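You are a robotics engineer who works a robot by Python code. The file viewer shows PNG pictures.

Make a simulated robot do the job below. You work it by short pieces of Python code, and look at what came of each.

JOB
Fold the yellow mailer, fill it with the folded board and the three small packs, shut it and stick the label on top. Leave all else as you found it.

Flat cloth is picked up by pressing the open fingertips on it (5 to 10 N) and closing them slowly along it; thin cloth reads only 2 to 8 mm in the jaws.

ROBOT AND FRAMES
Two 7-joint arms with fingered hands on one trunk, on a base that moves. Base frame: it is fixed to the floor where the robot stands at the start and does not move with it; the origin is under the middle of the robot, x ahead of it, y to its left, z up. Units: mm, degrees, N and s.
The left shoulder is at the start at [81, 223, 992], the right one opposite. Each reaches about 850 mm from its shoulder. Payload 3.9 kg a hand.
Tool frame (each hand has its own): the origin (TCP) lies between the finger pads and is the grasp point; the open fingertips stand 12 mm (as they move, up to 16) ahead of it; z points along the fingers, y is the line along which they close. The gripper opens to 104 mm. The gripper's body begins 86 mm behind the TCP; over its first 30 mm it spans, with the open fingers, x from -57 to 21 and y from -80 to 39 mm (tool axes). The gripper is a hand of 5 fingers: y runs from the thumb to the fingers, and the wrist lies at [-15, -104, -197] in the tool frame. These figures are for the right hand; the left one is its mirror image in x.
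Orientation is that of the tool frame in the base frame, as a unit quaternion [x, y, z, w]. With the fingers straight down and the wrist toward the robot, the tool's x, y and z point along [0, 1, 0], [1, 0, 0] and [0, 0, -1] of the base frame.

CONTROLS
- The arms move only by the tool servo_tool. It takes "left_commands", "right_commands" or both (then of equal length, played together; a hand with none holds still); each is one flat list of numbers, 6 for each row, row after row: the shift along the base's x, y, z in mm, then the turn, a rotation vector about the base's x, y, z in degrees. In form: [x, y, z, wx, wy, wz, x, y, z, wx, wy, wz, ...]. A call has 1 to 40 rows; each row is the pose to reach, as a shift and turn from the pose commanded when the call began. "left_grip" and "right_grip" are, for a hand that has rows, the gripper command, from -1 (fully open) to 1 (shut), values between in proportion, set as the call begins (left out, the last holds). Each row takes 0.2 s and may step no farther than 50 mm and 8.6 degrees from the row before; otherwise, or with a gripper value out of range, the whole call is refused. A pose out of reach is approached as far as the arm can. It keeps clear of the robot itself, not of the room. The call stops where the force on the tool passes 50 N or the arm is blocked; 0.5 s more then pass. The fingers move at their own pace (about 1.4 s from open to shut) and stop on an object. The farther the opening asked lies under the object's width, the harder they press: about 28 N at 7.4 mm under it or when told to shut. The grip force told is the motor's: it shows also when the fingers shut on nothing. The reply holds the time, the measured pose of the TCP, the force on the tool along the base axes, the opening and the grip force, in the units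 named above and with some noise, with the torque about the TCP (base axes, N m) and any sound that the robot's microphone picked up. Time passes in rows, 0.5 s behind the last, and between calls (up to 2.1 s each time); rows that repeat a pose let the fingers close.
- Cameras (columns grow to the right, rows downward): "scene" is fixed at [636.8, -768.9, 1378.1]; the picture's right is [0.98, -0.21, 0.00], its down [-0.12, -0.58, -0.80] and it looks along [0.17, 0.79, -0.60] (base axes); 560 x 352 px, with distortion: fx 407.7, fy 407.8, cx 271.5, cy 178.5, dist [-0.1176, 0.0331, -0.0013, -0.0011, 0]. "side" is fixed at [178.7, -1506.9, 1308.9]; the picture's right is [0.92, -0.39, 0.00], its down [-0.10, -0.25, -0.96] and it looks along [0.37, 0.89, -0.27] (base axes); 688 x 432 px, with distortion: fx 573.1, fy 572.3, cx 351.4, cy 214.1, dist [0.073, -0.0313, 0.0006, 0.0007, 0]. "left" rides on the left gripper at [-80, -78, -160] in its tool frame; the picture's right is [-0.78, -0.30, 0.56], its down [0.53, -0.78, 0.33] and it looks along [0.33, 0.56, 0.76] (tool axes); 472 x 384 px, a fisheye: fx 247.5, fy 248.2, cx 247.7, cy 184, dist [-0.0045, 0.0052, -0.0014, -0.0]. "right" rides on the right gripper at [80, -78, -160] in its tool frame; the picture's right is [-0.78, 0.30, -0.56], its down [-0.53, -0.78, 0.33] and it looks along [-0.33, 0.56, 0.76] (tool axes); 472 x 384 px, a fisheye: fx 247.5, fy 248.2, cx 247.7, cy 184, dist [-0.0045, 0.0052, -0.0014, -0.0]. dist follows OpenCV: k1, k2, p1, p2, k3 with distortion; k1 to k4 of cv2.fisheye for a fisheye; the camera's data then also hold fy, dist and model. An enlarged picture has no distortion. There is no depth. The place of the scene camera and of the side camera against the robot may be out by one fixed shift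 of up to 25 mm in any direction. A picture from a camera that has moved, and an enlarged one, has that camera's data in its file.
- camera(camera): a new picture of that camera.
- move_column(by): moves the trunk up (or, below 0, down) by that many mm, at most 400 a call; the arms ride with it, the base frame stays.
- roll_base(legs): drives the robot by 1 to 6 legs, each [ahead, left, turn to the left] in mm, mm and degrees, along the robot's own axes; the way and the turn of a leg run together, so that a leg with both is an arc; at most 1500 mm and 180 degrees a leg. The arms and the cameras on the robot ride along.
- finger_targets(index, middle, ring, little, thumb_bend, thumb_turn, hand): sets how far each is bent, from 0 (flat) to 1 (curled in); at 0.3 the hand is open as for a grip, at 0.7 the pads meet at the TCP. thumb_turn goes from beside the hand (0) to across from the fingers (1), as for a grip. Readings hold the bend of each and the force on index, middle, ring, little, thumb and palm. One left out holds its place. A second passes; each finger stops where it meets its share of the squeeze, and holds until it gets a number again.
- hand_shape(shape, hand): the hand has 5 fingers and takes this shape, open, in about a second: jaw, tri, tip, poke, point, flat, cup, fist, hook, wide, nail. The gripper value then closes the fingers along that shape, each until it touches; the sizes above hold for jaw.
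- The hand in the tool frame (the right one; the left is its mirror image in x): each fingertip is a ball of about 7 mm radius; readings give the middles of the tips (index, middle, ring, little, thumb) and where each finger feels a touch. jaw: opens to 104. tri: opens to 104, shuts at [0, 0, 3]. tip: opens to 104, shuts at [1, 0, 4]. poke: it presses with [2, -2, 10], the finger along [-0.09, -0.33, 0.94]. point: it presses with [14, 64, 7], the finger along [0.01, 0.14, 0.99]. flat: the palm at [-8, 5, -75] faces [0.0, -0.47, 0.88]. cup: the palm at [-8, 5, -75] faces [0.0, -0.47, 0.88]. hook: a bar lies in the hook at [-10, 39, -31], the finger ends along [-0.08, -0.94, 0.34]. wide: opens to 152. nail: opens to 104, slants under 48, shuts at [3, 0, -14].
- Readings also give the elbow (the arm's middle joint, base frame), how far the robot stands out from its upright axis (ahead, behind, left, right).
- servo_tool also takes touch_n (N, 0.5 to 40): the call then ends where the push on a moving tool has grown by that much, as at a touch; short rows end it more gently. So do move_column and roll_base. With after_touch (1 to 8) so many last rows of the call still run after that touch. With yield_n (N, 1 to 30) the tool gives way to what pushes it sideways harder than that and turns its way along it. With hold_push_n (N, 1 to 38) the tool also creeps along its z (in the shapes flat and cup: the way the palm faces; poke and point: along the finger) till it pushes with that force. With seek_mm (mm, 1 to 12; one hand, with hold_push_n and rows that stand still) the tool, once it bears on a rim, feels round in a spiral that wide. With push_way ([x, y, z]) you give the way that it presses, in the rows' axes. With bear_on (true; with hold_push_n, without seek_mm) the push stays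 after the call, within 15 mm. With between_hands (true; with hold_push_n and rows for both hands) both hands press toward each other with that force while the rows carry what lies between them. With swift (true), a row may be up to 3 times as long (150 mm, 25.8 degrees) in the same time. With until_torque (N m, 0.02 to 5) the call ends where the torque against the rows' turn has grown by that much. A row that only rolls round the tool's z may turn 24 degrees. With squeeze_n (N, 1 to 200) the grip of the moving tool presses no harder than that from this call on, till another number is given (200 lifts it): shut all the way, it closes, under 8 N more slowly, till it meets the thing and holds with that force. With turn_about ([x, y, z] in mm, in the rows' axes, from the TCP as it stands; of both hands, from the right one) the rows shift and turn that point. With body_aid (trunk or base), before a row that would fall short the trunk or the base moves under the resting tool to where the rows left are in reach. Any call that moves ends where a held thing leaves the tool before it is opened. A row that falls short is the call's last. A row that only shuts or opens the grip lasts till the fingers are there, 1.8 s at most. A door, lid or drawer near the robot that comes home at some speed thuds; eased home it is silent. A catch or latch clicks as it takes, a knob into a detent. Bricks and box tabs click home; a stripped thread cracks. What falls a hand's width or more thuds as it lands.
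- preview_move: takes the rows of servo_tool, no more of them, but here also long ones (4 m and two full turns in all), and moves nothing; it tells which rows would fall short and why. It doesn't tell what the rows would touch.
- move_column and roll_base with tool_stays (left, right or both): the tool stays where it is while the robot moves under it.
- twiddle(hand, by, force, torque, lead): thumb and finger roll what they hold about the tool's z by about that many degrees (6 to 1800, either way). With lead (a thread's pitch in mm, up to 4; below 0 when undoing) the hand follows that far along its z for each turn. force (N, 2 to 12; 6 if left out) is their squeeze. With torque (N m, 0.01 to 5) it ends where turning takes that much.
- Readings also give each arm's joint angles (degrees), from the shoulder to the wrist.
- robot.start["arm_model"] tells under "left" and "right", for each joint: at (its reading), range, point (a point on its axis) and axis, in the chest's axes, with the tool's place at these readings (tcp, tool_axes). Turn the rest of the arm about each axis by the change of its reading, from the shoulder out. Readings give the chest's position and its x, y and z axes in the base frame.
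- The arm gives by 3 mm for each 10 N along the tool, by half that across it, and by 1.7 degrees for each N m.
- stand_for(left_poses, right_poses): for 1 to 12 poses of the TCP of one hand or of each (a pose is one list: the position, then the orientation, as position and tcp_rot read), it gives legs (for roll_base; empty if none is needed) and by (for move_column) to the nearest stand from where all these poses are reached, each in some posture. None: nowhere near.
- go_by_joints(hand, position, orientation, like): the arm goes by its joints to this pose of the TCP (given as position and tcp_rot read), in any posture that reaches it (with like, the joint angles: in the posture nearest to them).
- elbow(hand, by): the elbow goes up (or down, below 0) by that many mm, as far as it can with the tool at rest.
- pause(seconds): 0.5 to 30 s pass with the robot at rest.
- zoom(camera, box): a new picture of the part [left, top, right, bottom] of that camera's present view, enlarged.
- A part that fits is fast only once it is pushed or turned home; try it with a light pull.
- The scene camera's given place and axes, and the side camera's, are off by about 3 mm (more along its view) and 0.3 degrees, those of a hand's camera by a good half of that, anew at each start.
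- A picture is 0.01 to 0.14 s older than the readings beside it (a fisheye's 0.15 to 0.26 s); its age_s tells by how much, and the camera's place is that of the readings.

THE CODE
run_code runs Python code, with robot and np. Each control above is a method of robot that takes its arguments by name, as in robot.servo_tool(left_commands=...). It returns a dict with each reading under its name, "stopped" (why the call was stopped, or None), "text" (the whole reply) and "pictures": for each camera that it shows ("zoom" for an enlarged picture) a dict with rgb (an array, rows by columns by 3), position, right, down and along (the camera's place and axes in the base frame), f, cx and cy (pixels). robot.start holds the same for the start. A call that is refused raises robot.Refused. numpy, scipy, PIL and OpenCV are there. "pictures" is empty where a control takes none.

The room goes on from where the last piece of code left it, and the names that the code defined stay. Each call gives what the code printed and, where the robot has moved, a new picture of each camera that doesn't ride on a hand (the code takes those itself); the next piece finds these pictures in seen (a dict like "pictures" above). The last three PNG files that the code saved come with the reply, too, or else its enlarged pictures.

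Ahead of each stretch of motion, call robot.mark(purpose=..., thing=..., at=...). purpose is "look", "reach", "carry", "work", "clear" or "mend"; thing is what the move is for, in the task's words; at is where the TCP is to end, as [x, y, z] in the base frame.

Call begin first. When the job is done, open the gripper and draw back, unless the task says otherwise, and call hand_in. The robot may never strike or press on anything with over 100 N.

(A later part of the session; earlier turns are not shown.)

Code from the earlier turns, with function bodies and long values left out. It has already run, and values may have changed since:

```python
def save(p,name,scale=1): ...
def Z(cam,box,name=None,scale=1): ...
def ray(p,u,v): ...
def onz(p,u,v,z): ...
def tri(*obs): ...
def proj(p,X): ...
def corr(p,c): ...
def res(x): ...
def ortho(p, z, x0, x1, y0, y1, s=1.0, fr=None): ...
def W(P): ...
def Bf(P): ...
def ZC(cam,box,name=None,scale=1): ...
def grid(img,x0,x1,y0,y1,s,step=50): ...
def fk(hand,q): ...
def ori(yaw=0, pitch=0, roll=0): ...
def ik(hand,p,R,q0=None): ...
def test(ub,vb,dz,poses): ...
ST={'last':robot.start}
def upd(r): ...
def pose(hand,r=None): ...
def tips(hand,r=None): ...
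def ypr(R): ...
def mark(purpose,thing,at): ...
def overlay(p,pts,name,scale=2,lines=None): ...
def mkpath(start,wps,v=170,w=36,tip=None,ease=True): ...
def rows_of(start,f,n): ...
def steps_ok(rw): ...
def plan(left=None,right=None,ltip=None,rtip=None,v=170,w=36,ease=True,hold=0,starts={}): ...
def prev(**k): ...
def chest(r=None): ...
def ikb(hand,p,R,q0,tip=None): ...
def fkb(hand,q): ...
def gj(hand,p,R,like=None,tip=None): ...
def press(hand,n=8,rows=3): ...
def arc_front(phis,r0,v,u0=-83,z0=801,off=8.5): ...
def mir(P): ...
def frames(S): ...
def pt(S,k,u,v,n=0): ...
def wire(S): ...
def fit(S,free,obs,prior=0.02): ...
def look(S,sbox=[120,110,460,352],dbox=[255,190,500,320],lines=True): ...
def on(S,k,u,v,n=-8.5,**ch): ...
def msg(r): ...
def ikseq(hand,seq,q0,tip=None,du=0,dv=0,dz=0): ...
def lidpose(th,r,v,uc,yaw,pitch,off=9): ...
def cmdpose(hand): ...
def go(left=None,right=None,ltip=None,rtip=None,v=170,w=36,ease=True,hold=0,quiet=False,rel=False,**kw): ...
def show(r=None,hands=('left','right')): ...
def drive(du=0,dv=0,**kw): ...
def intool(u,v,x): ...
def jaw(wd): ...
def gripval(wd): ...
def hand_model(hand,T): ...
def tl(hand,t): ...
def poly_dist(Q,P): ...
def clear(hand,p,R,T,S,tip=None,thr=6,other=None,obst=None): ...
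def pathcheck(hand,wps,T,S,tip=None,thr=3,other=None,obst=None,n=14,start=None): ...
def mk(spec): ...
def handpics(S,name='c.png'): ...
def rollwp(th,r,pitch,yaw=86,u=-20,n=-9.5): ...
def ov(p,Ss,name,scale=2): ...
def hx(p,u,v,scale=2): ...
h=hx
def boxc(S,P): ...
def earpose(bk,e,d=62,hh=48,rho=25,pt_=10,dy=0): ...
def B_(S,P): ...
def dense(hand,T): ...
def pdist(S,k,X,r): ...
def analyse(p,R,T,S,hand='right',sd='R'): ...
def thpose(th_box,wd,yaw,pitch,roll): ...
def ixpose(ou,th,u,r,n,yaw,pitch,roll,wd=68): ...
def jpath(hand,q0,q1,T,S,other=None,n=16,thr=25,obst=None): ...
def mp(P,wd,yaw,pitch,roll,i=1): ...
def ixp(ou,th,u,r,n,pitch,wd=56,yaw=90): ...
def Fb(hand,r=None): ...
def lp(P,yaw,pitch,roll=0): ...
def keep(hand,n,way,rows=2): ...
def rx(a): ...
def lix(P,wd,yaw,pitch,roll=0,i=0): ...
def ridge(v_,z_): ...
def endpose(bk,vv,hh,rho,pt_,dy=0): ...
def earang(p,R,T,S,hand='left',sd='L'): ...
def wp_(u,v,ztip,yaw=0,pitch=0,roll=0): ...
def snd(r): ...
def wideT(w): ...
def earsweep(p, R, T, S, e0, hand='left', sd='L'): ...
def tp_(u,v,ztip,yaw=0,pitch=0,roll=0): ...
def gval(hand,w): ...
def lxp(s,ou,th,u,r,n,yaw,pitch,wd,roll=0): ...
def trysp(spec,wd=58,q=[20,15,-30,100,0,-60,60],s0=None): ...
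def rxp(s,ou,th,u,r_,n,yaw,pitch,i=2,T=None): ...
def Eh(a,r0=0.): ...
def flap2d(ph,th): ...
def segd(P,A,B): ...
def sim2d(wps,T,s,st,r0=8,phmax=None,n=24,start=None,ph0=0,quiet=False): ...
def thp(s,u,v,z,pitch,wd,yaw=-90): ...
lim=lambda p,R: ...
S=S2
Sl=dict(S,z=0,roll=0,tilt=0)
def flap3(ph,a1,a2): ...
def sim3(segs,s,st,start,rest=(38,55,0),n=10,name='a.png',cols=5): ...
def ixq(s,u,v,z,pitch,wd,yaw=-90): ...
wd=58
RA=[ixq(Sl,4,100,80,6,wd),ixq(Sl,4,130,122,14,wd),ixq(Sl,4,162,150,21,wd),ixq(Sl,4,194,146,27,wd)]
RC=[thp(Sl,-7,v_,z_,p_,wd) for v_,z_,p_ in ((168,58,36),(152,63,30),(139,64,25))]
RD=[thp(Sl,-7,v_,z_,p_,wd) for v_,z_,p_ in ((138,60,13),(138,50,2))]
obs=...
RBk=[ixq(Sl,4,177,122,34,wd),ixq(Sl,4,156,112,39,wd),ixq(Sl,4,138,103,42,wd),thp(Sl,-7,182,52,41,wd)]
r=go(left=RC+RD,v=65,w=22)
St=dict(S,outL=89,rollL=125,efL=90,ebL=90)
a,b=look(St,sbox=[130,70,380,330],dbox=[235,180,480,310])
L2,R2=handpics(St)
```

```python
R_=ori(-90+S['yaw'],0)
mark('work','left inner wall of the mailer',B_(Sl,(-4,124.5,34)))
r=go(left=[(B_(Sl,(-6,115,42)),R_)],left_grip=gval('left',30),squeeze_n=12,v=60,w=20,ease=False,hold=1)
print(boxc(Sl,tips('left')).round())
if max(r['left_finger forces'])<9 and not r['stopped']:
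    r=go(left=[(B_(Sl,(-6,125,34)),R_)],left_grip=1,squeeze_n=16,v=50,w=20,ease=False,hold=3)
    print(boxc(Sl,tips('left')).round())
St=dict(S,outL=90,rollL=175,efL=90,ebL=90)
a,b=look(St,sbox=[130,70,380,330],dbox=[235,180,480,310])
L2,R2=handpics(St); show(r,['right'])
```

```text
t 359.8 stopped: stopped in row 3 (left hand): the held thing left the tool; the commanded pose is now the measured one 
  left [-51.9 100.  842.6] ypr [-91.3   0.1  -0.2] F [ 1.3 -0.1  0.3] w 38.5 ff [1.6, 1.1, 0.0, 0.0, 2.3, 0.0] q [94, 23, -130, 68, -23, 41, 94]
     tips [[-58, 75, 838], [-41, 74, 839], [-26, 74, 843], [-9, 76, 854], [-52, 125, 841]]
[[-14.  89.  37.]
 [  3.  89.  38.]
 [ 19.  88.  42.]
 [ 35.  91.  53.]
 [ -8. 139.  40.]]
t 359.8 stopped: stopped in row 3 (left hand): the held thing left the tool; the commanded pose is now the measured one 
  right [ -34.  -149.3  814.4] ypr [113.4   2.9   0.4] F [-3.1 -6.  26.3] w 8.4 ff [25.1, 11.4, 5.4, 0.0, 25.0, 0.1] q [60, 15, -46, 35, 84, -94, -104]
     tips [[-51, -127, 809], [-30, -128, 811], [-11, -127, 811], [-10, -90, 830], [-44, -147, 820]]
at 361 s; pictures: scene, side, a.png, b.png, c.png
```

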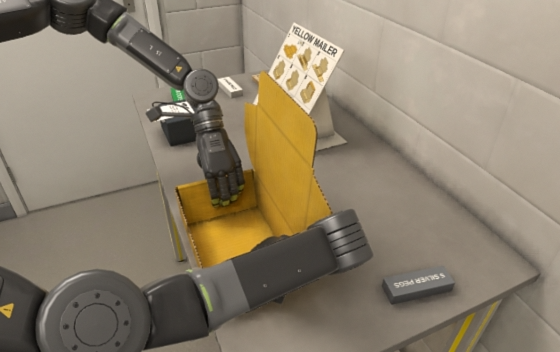

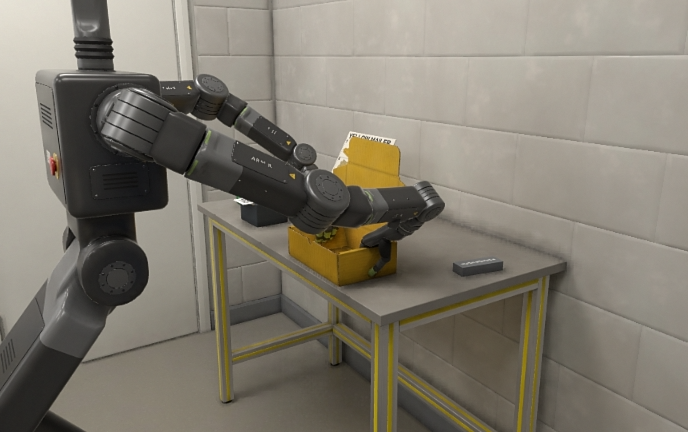

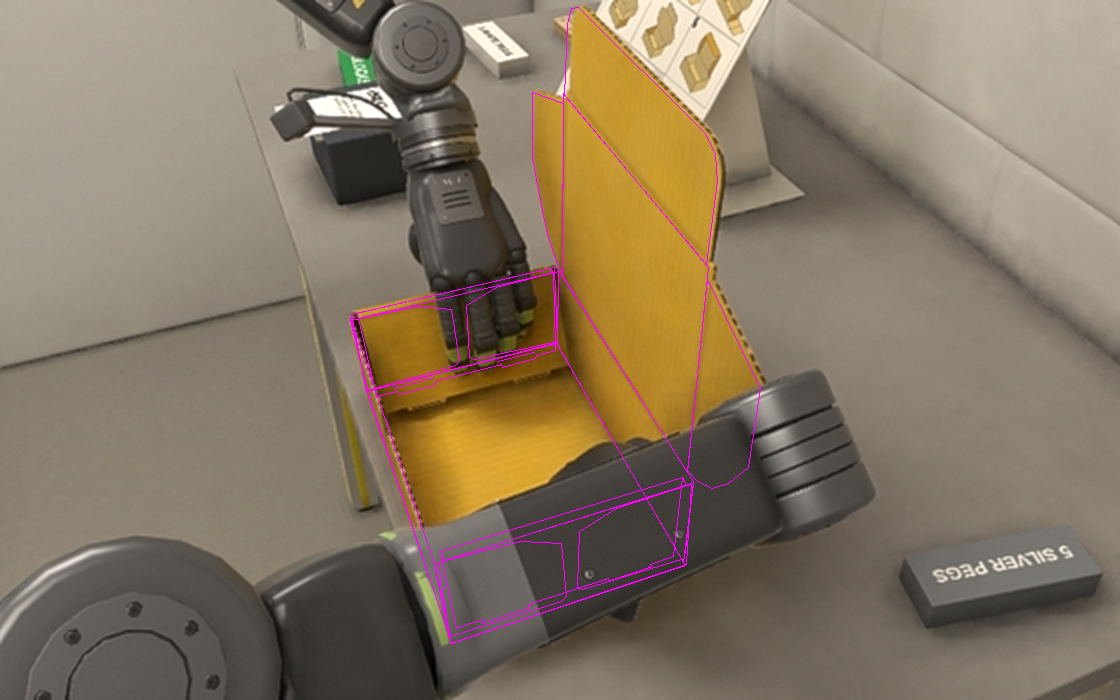

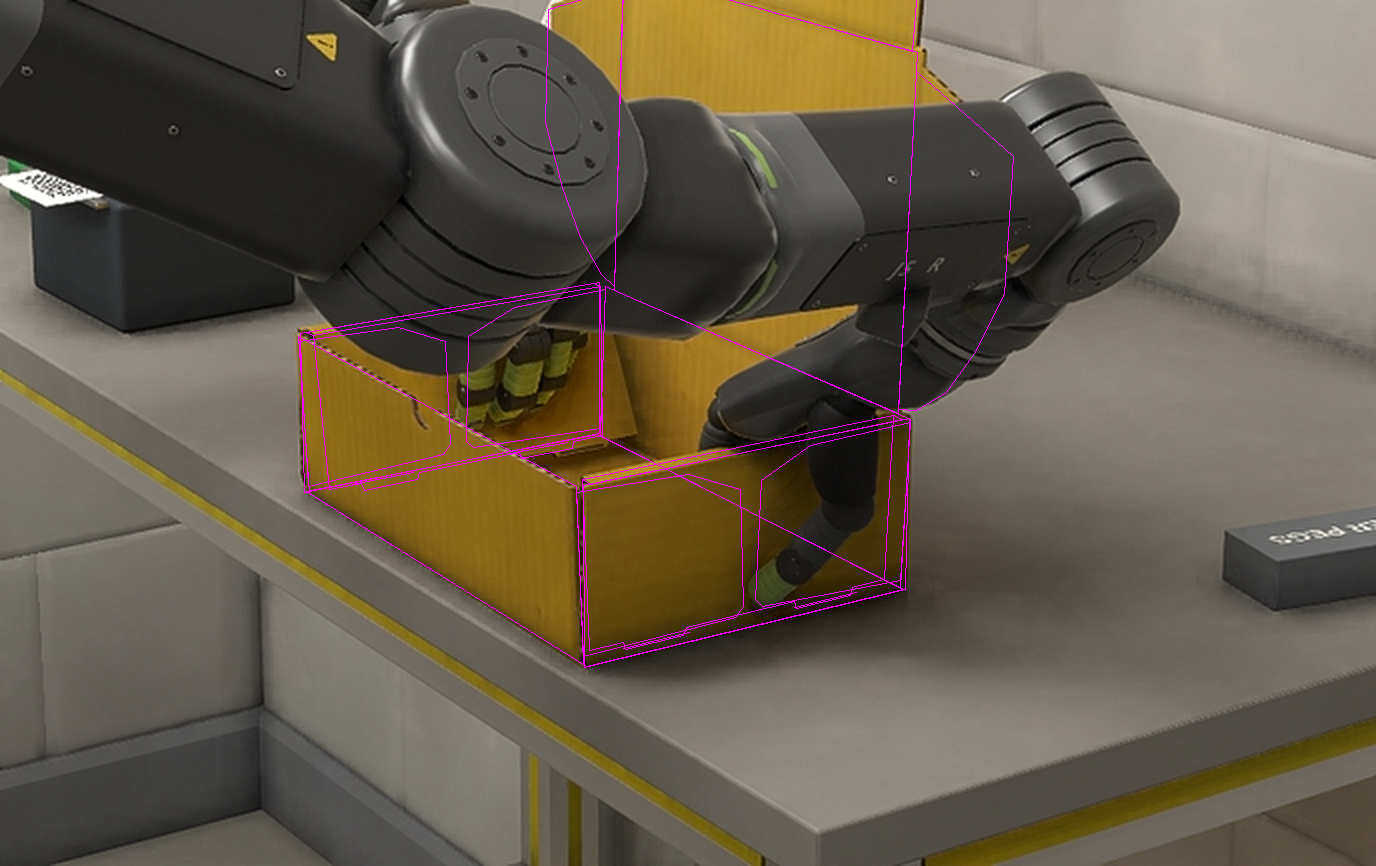

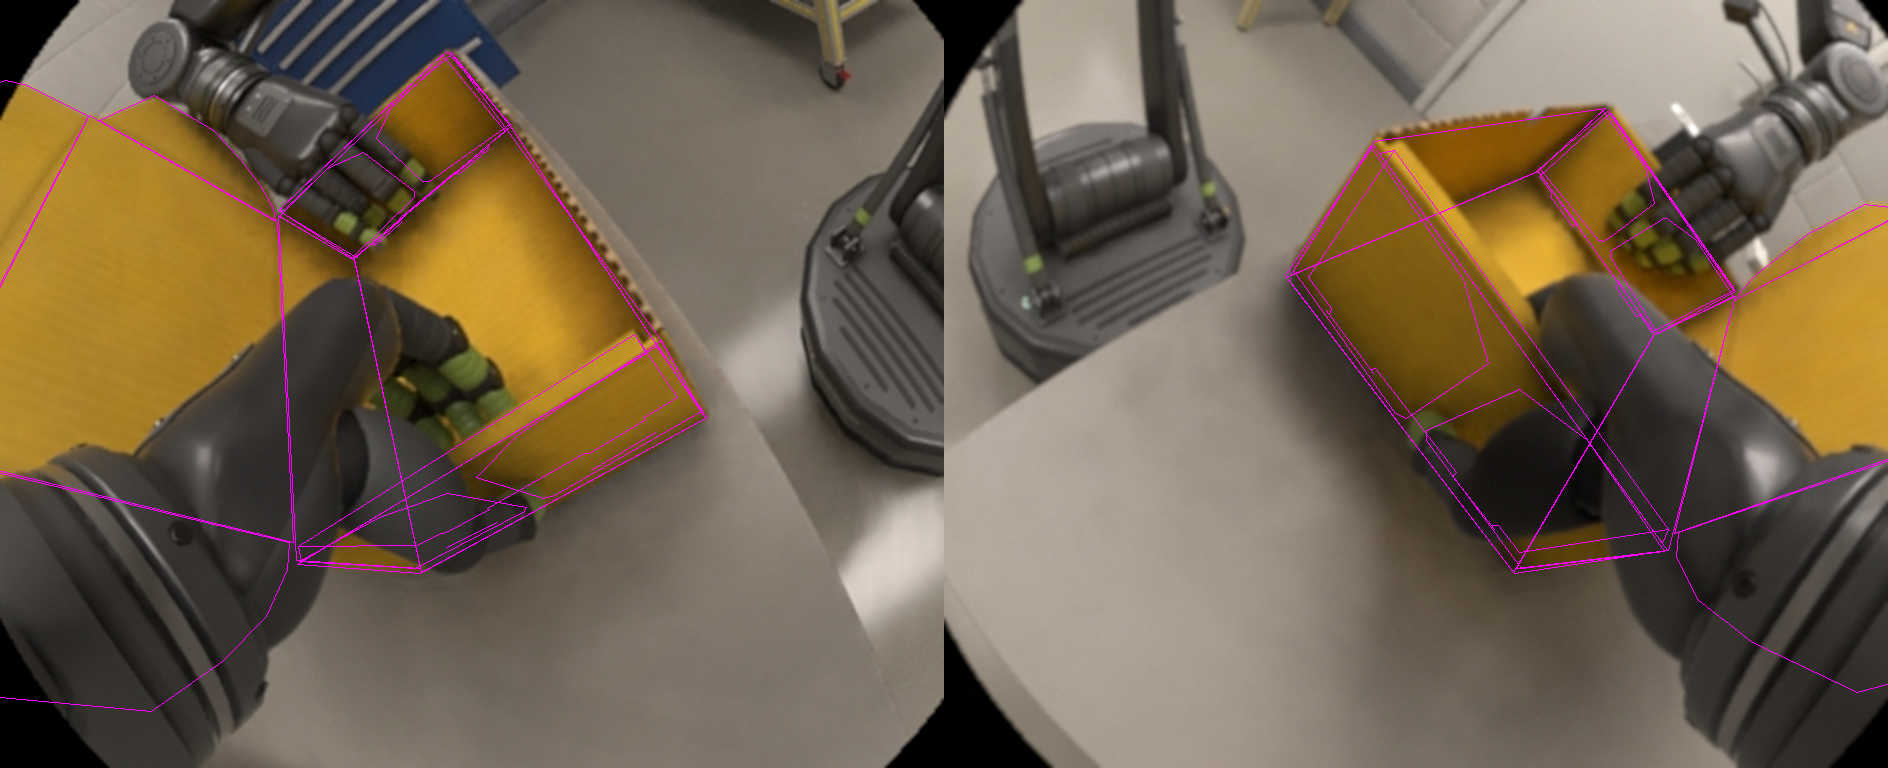

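```python
for i in range(3):
    r=go(left=[(B_(Sl,(-6,125,34)),R_)],left_grip=1,squeeze_n=16,v=35,w=20,ease=False,hold=3,rel=True)
    print(boxc(Sl,tips('left')).round(),snd(r))
    if not r['stopped']: break
a,b=look(St,sbox=[130,70,380,330],dbox=[235,180,480,310])
L2,R2=handpics(St); show(r,['right'])
```

```text
t 361.9 stopped: None 
  left [-48.8 107.2 839.6] ypr [-91.    0.2  -0. ] F [-2.5 -1.3  7.2] w 23.4 ff [8.1, 5.3, 0.6, 0.1, 12.0, 0.1] q [92, 25, -128, 68, -27, 42, 96]
     tips [[-55, 89, 836], [-39, 88, 836], [-22, 88, 841], [-6, 90, 852], [-49, 124, 838]]
[]
[[-11. 103.  35.]
 [  5. 103.  35.]
 [ 22. 103.  40.]
 [ 38. 105.  51.]
 [ -6. 138.  37.]] None
t 361.9 stopped: None 
  right [ -34.1 -149.2  814.5] ypr [113.2   2.6   0.4] F [-0.5 -5.1 25.4] w 8.4 ff [26.4, 10.4, 5.0, 0.0, 25.2, 0.1] q [60, 15, -46, 36, 84, -94, -103]
     tips [[-51, -127, 809], [-30, -128, 811], [-11, -128, 811], [-10, -90, 830], [-44, -147, 820]]
at 362 s; pictures: scene, side, a.png, b.png, c.png
```

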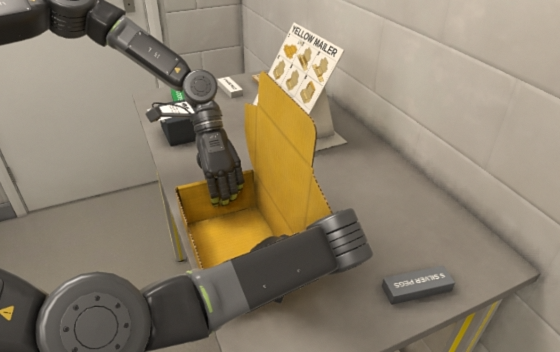

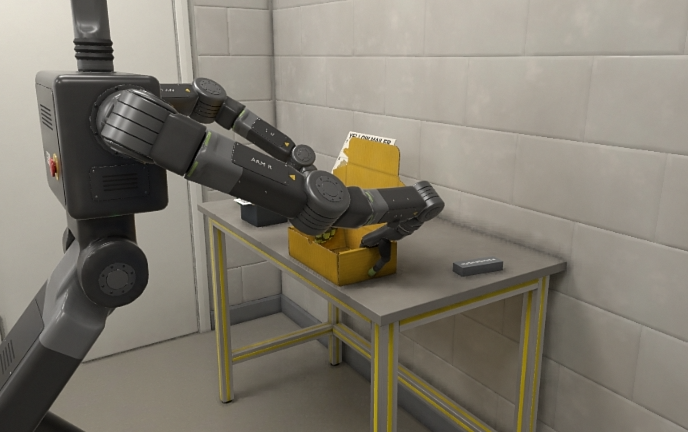

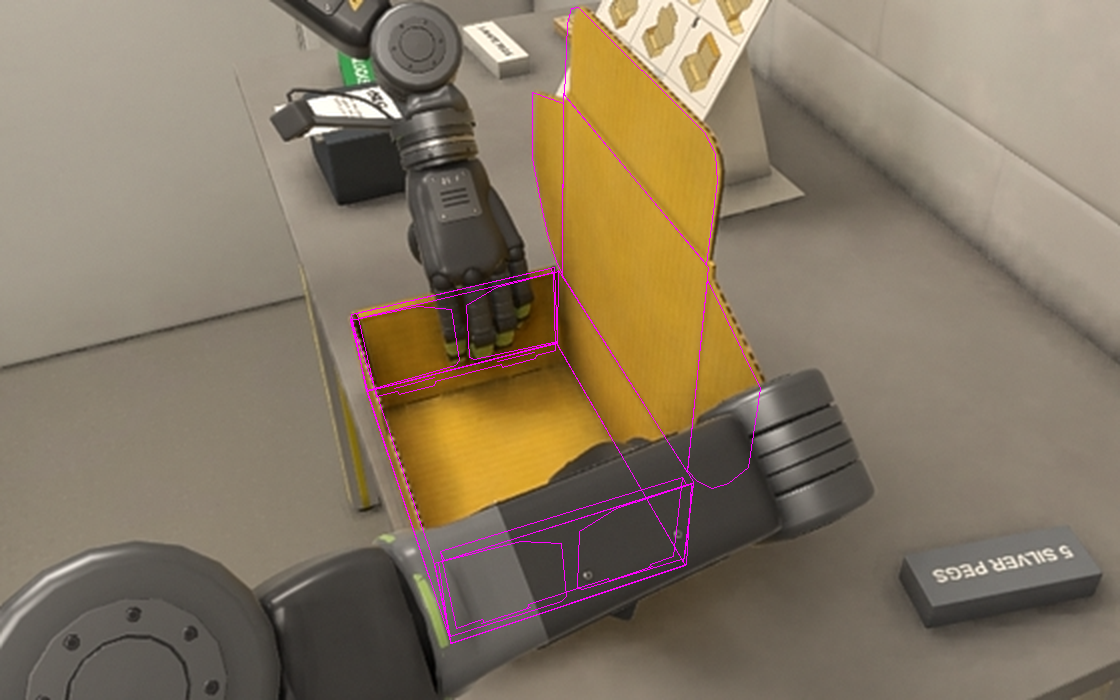

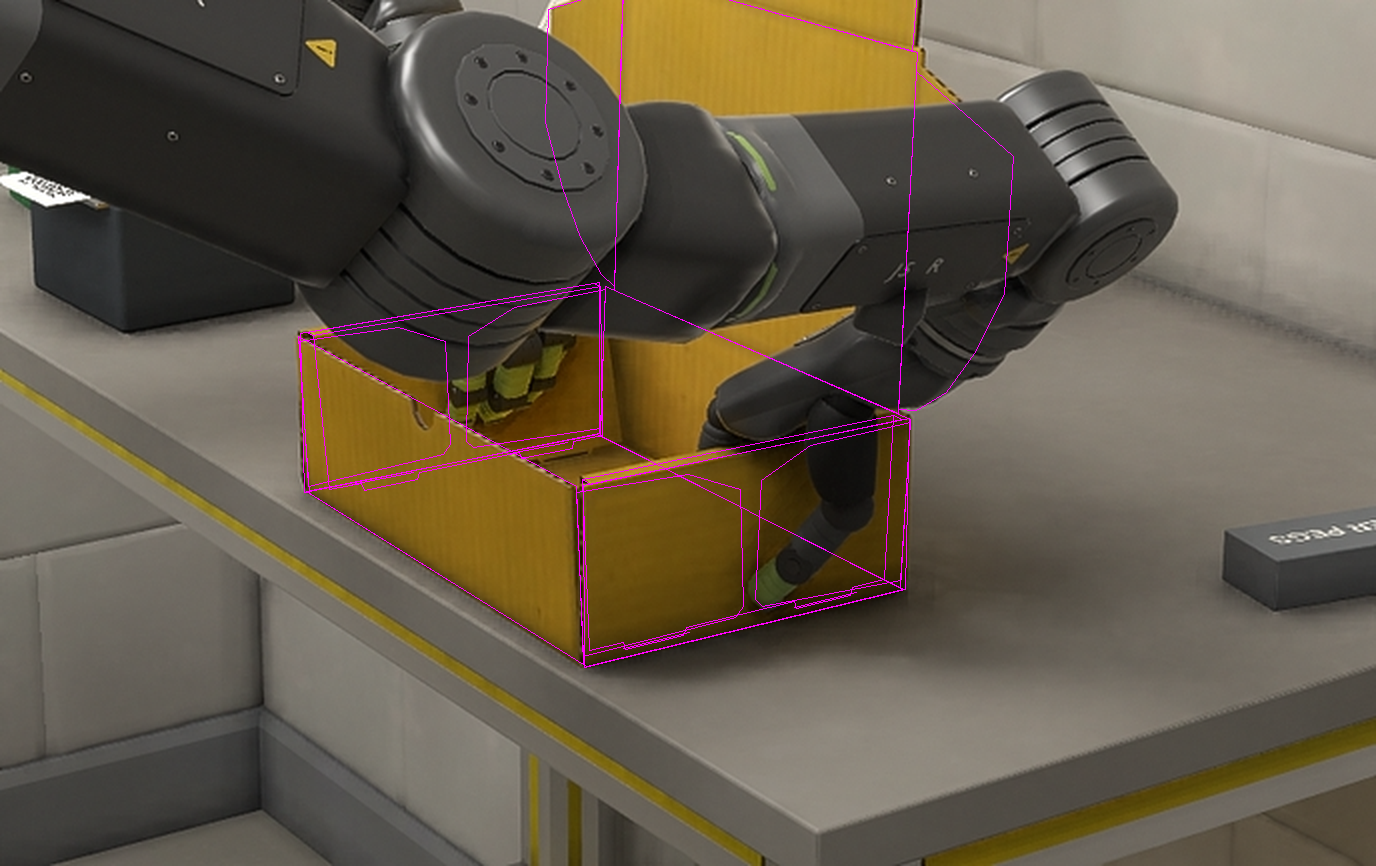

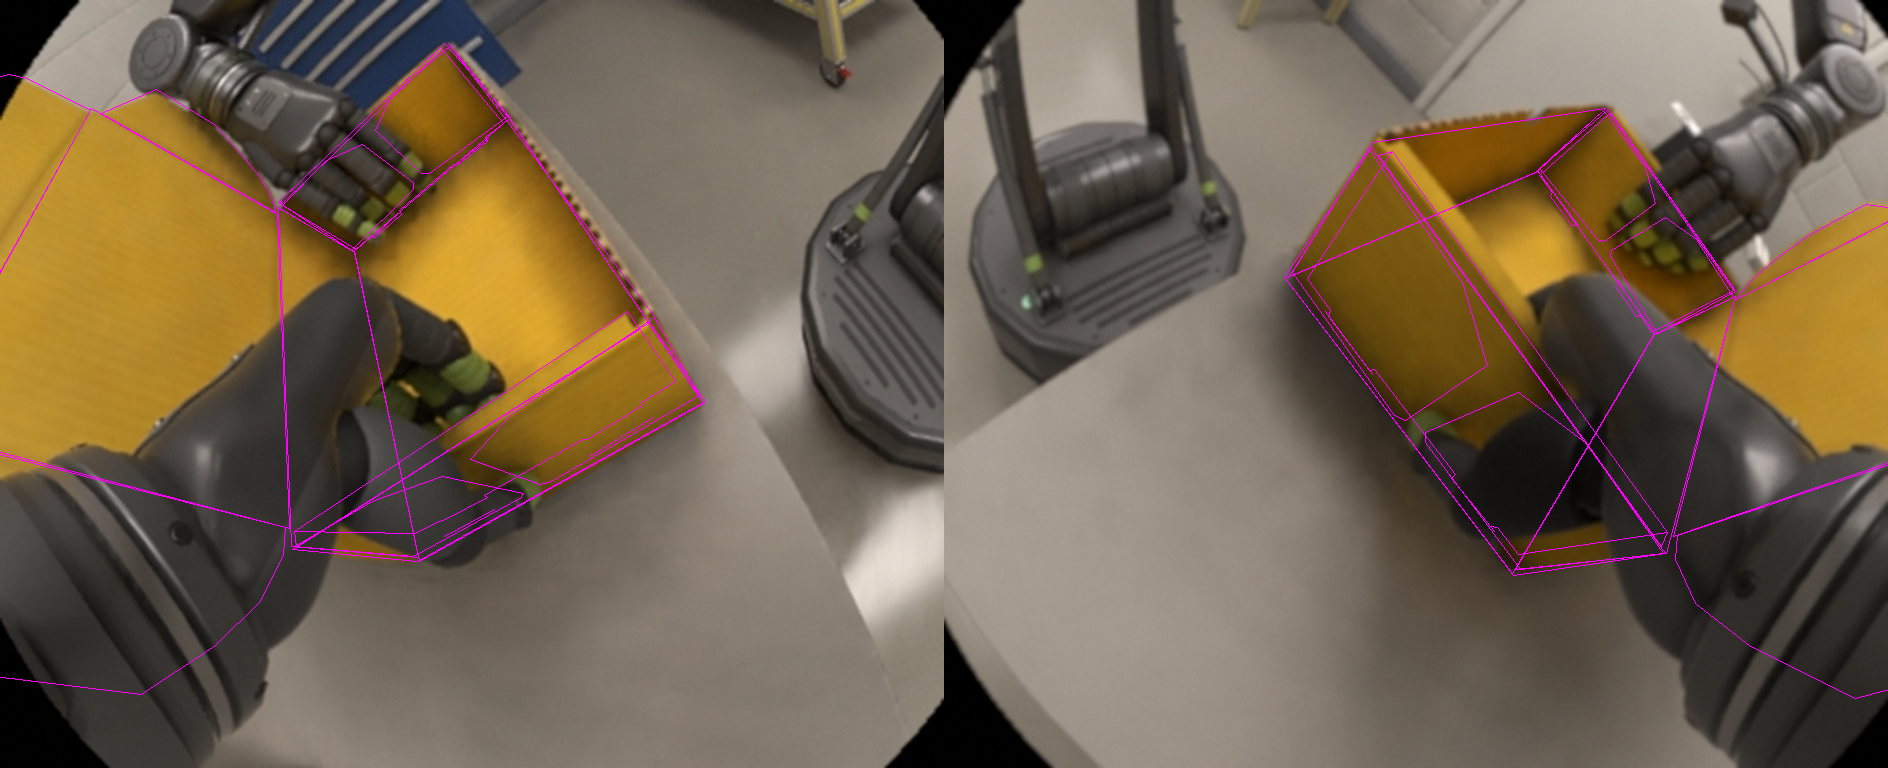

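```python
zs=ZC('scene',[165,160,275,235]); overlay(zs,None,'a.png',2,None)
zd=ZC('side',[280,215,370,270]); overlay(zd,None,'b.png',2,None)
zl=ZC('left',[260,120,380,240]); overlay(zl,None,'c.png',2,None)
r=upd(robot.preview_move(left_commands=[0]*6)) if False else None
print(cmdpose('left')[0],pose('left')[0], boxc(S,cmdpose('left')[0]))
```

```text
[-47.9 110.1 835.8] [-48.8 107.2 839.6] [ -4.3 124.3  35.5]
at 362 s; pictures: scene, side, a.png, b.png, c.png
```

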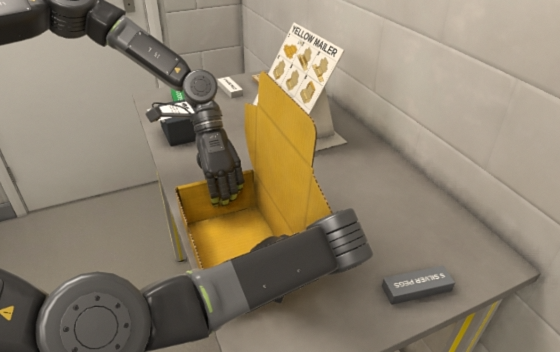

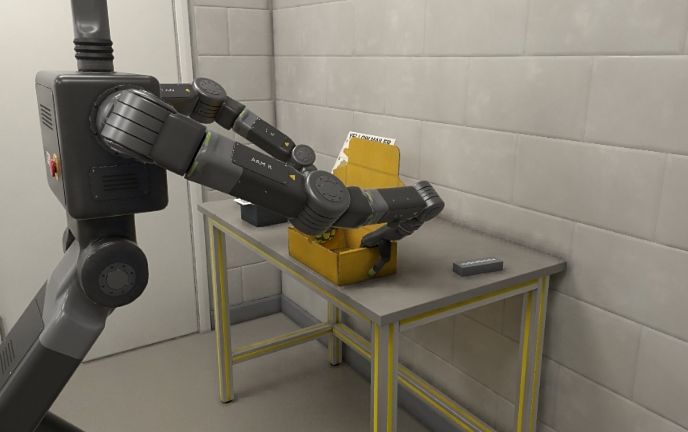

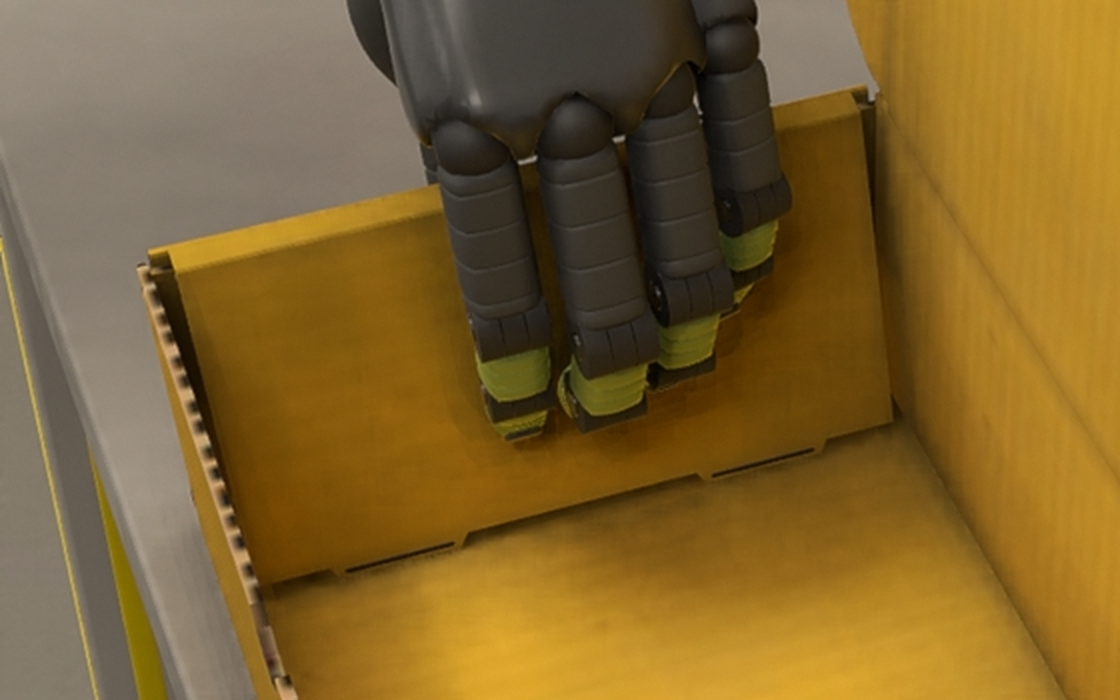

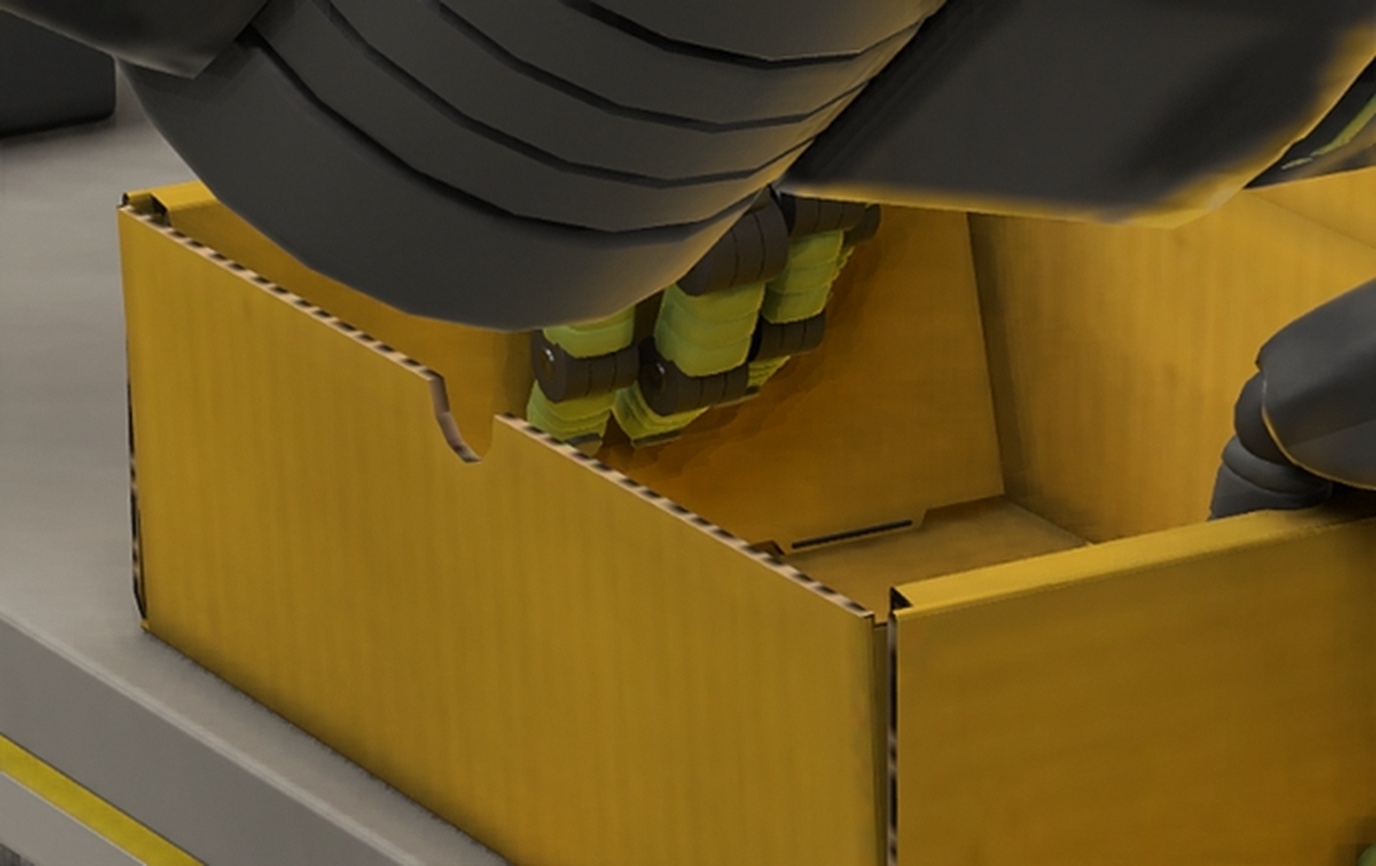

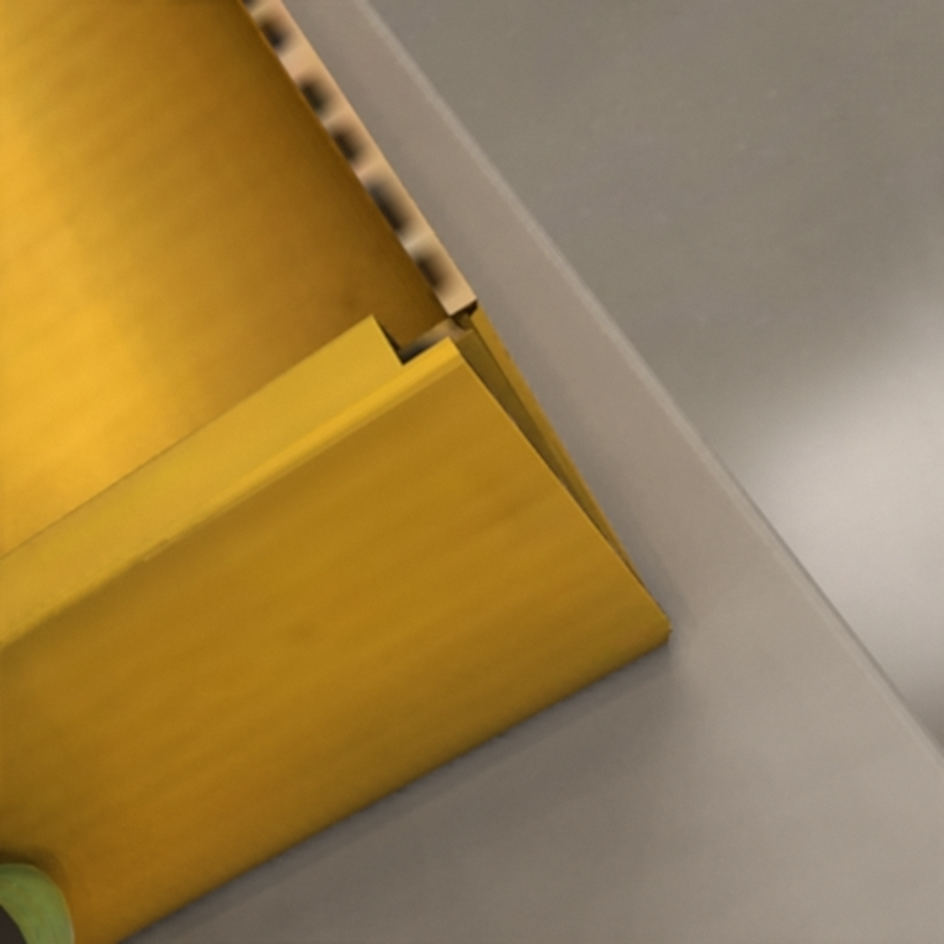

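```python
R8=ori(-90+S['yaw'],7)
mark('work','left inner wall of the mailer',B_(Sl,(-5,124.5,39)))
for i in range(3):
    r=go(left=[(B_(Sl,(-5,124.5,39.5)),R8)],left_grip=1,squeeze_n=18,v=25,w=14,ease=False,hold=4)
    print(boxc(Sl,tips('left')).round(),snd(r))
    if not r['stopped']: break
zs=ZC('scene',[165,160,275,235]); overlay(zs,None,'a.png',2,None)
zd=ZC('side',[280,215,370,270]); overlay(zd,None,'b.png',2,None)
zl=ZC('left',[260,120,380,240]); overlay(zl,None,'c.png',2,None)
```

```text
t 363.4 stopped: None 
  left [-48.4 109.7 840.6] ypr [-91.    6.4   0. ] F [-0.8 -1.9  0.8] w 22.1 ff [7.3, 4.2, 2.0, 0.5, 13.4, 0.0] q [88, 29, -122, 67, -24, 44, 89]
     tips [[-55, 91, 839], [-38, 90, 839], [-21, 92, 843], [-6, 94, 854], [-49, 123, 838]]
[]
[[-11. 106.  38.]
 [  6. 105.  38.]
 [ 23. 106.  42.]
 [ 38. 109.  53.]
 [ -6. 138.  37.]] None
at 363 s; pictures: scene, side, a.png, b.png, c.png
```

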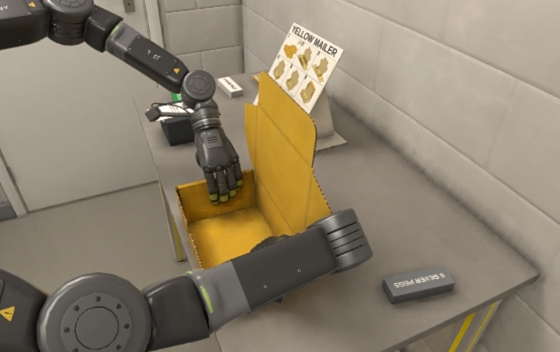

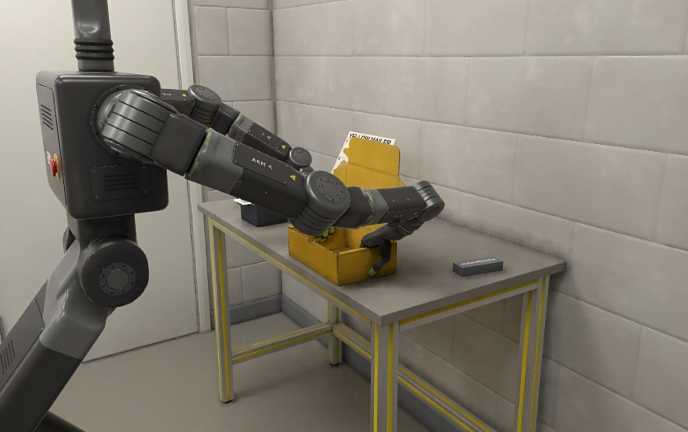

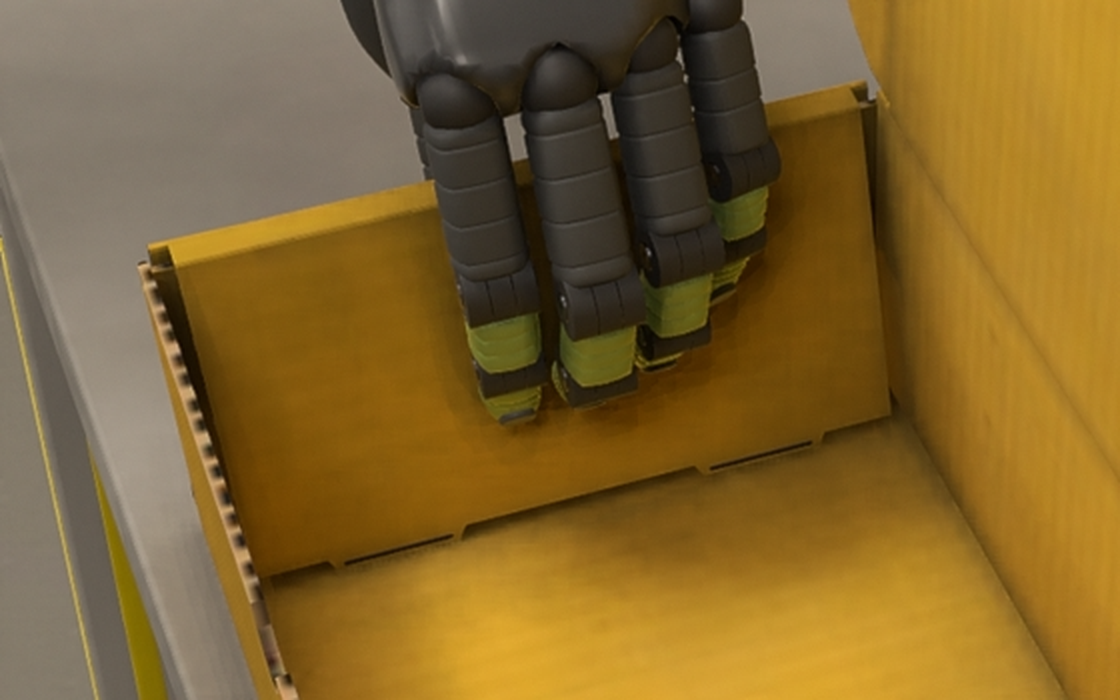

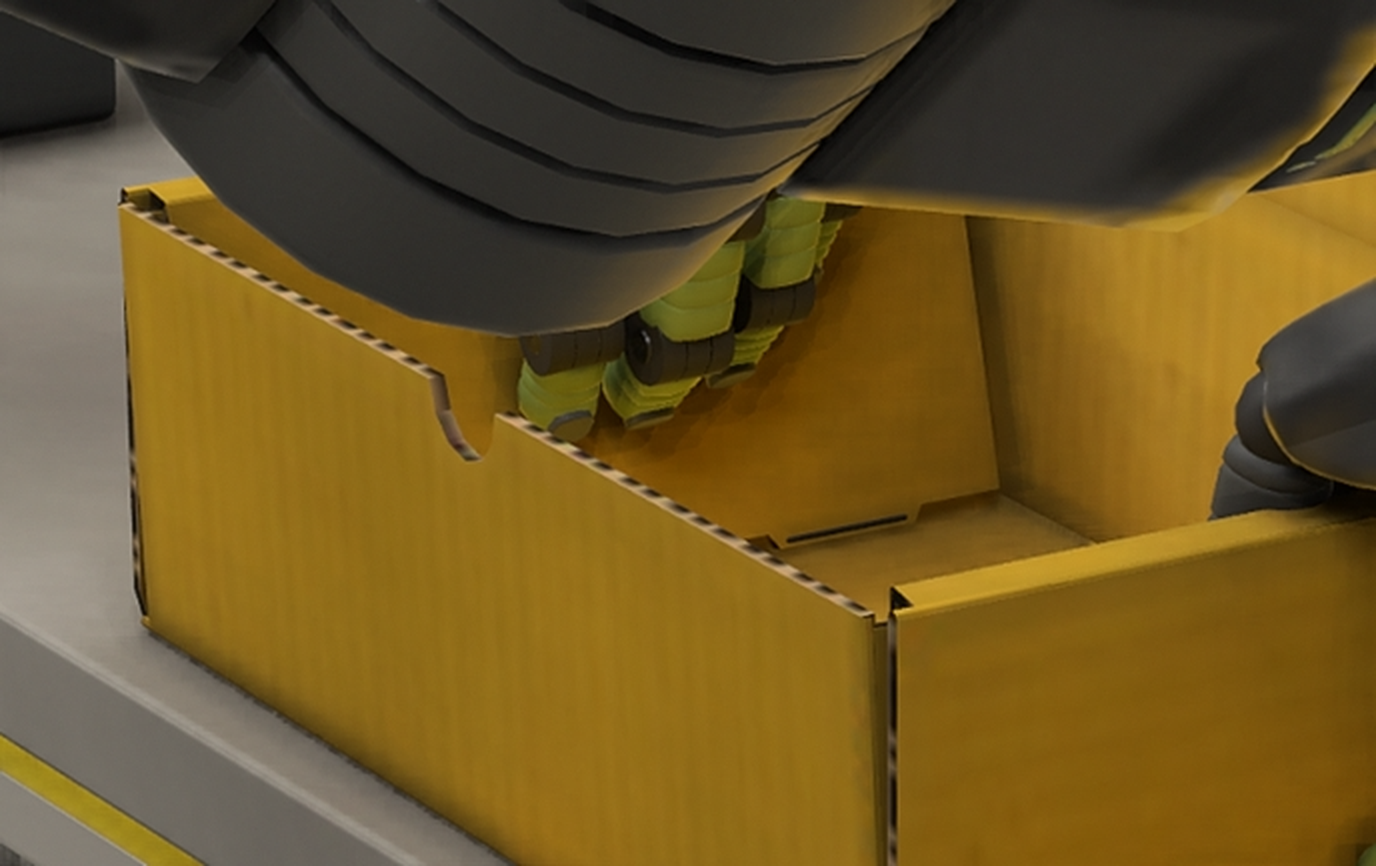

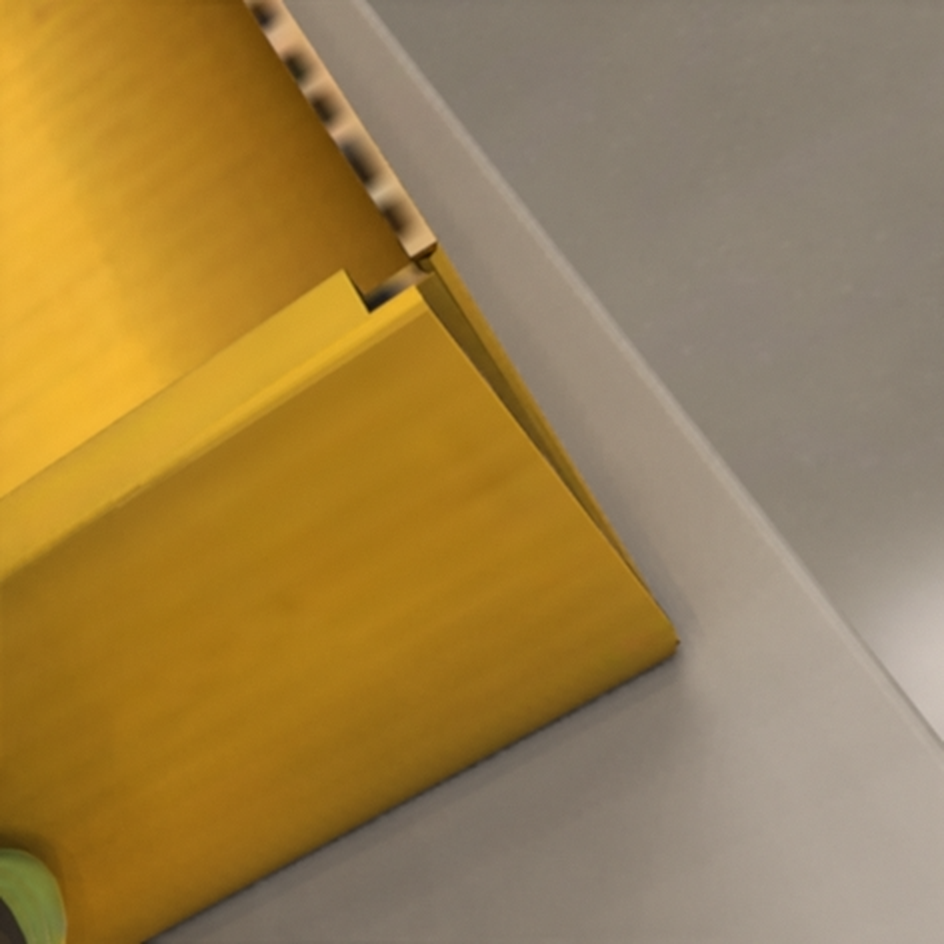

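```python
print({k:v for k,v in ST['last'].items() if k.startswith('left_')})
print(np.round(tl('left',jaw(20)),1))
zs=ZC('scene',[165,160,275,235])
for th in (165,170):
    overlay(zs,None,'a.png' if th==165 else 'b.png',2,wire(dict(S,outL=90,rollL=th,efL=90,ebL=90)))
zr=ZC('right',[285,40,405,170]); overlay(zr,None,'c.png',2,None)
```

```text
{'left_position': [674.6, -97.5, 840.6], 'left_tcp_rot': [0.995, 0.086, 0.005, 0.056], 'left_ft_force': [0.0, -3.0, 0.8], 'left_mean force': [-0.39, -2.02, 0.81], 'left_ft_torque': [0.11, 0.05, -0.11], 'left_width': 22.1, 'left_grip_force': 18.4, 'left_shape': 'wide', 'left_bend': [0.62, 0.61, 0.62, 0.65, 0.62, 1.0], 'left_finger forces': [7.3, 4.2, 2.0, 0.5, 13.4, 0.0], 'left_fingertips': [[-6.0, 18.1, 4.0], [10.6, 18.8, 4.1], [27.7, 17.8, -0.4], [42.8, 16.5, -12.0], [-1.0, -13.9, 1.1]], 'left_touch': [[-6.0, 13.5, 5.2], [10.9, 14.0, 5.2], [29.1, 12.8, 0.6], [42.9, 11.2, -10.9], [-1.5, -9.0, 2.5]], 'left_joint angles': [88.4, 28.7, -122.2, 67.0, -24.0, 44.2, 89.3], 'left_elbow': [425.4, 121.8, 1180.5]}
[[ -6.   17.    3.8]
 [ 11.   17.    4. ]
 [ 27.2  18.    0. ]
 [ 42.2  19.  -13.3]
 [ -0.  -18.    2.8]]
at 363 s; pictures: a.png, b.png, c.png
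```

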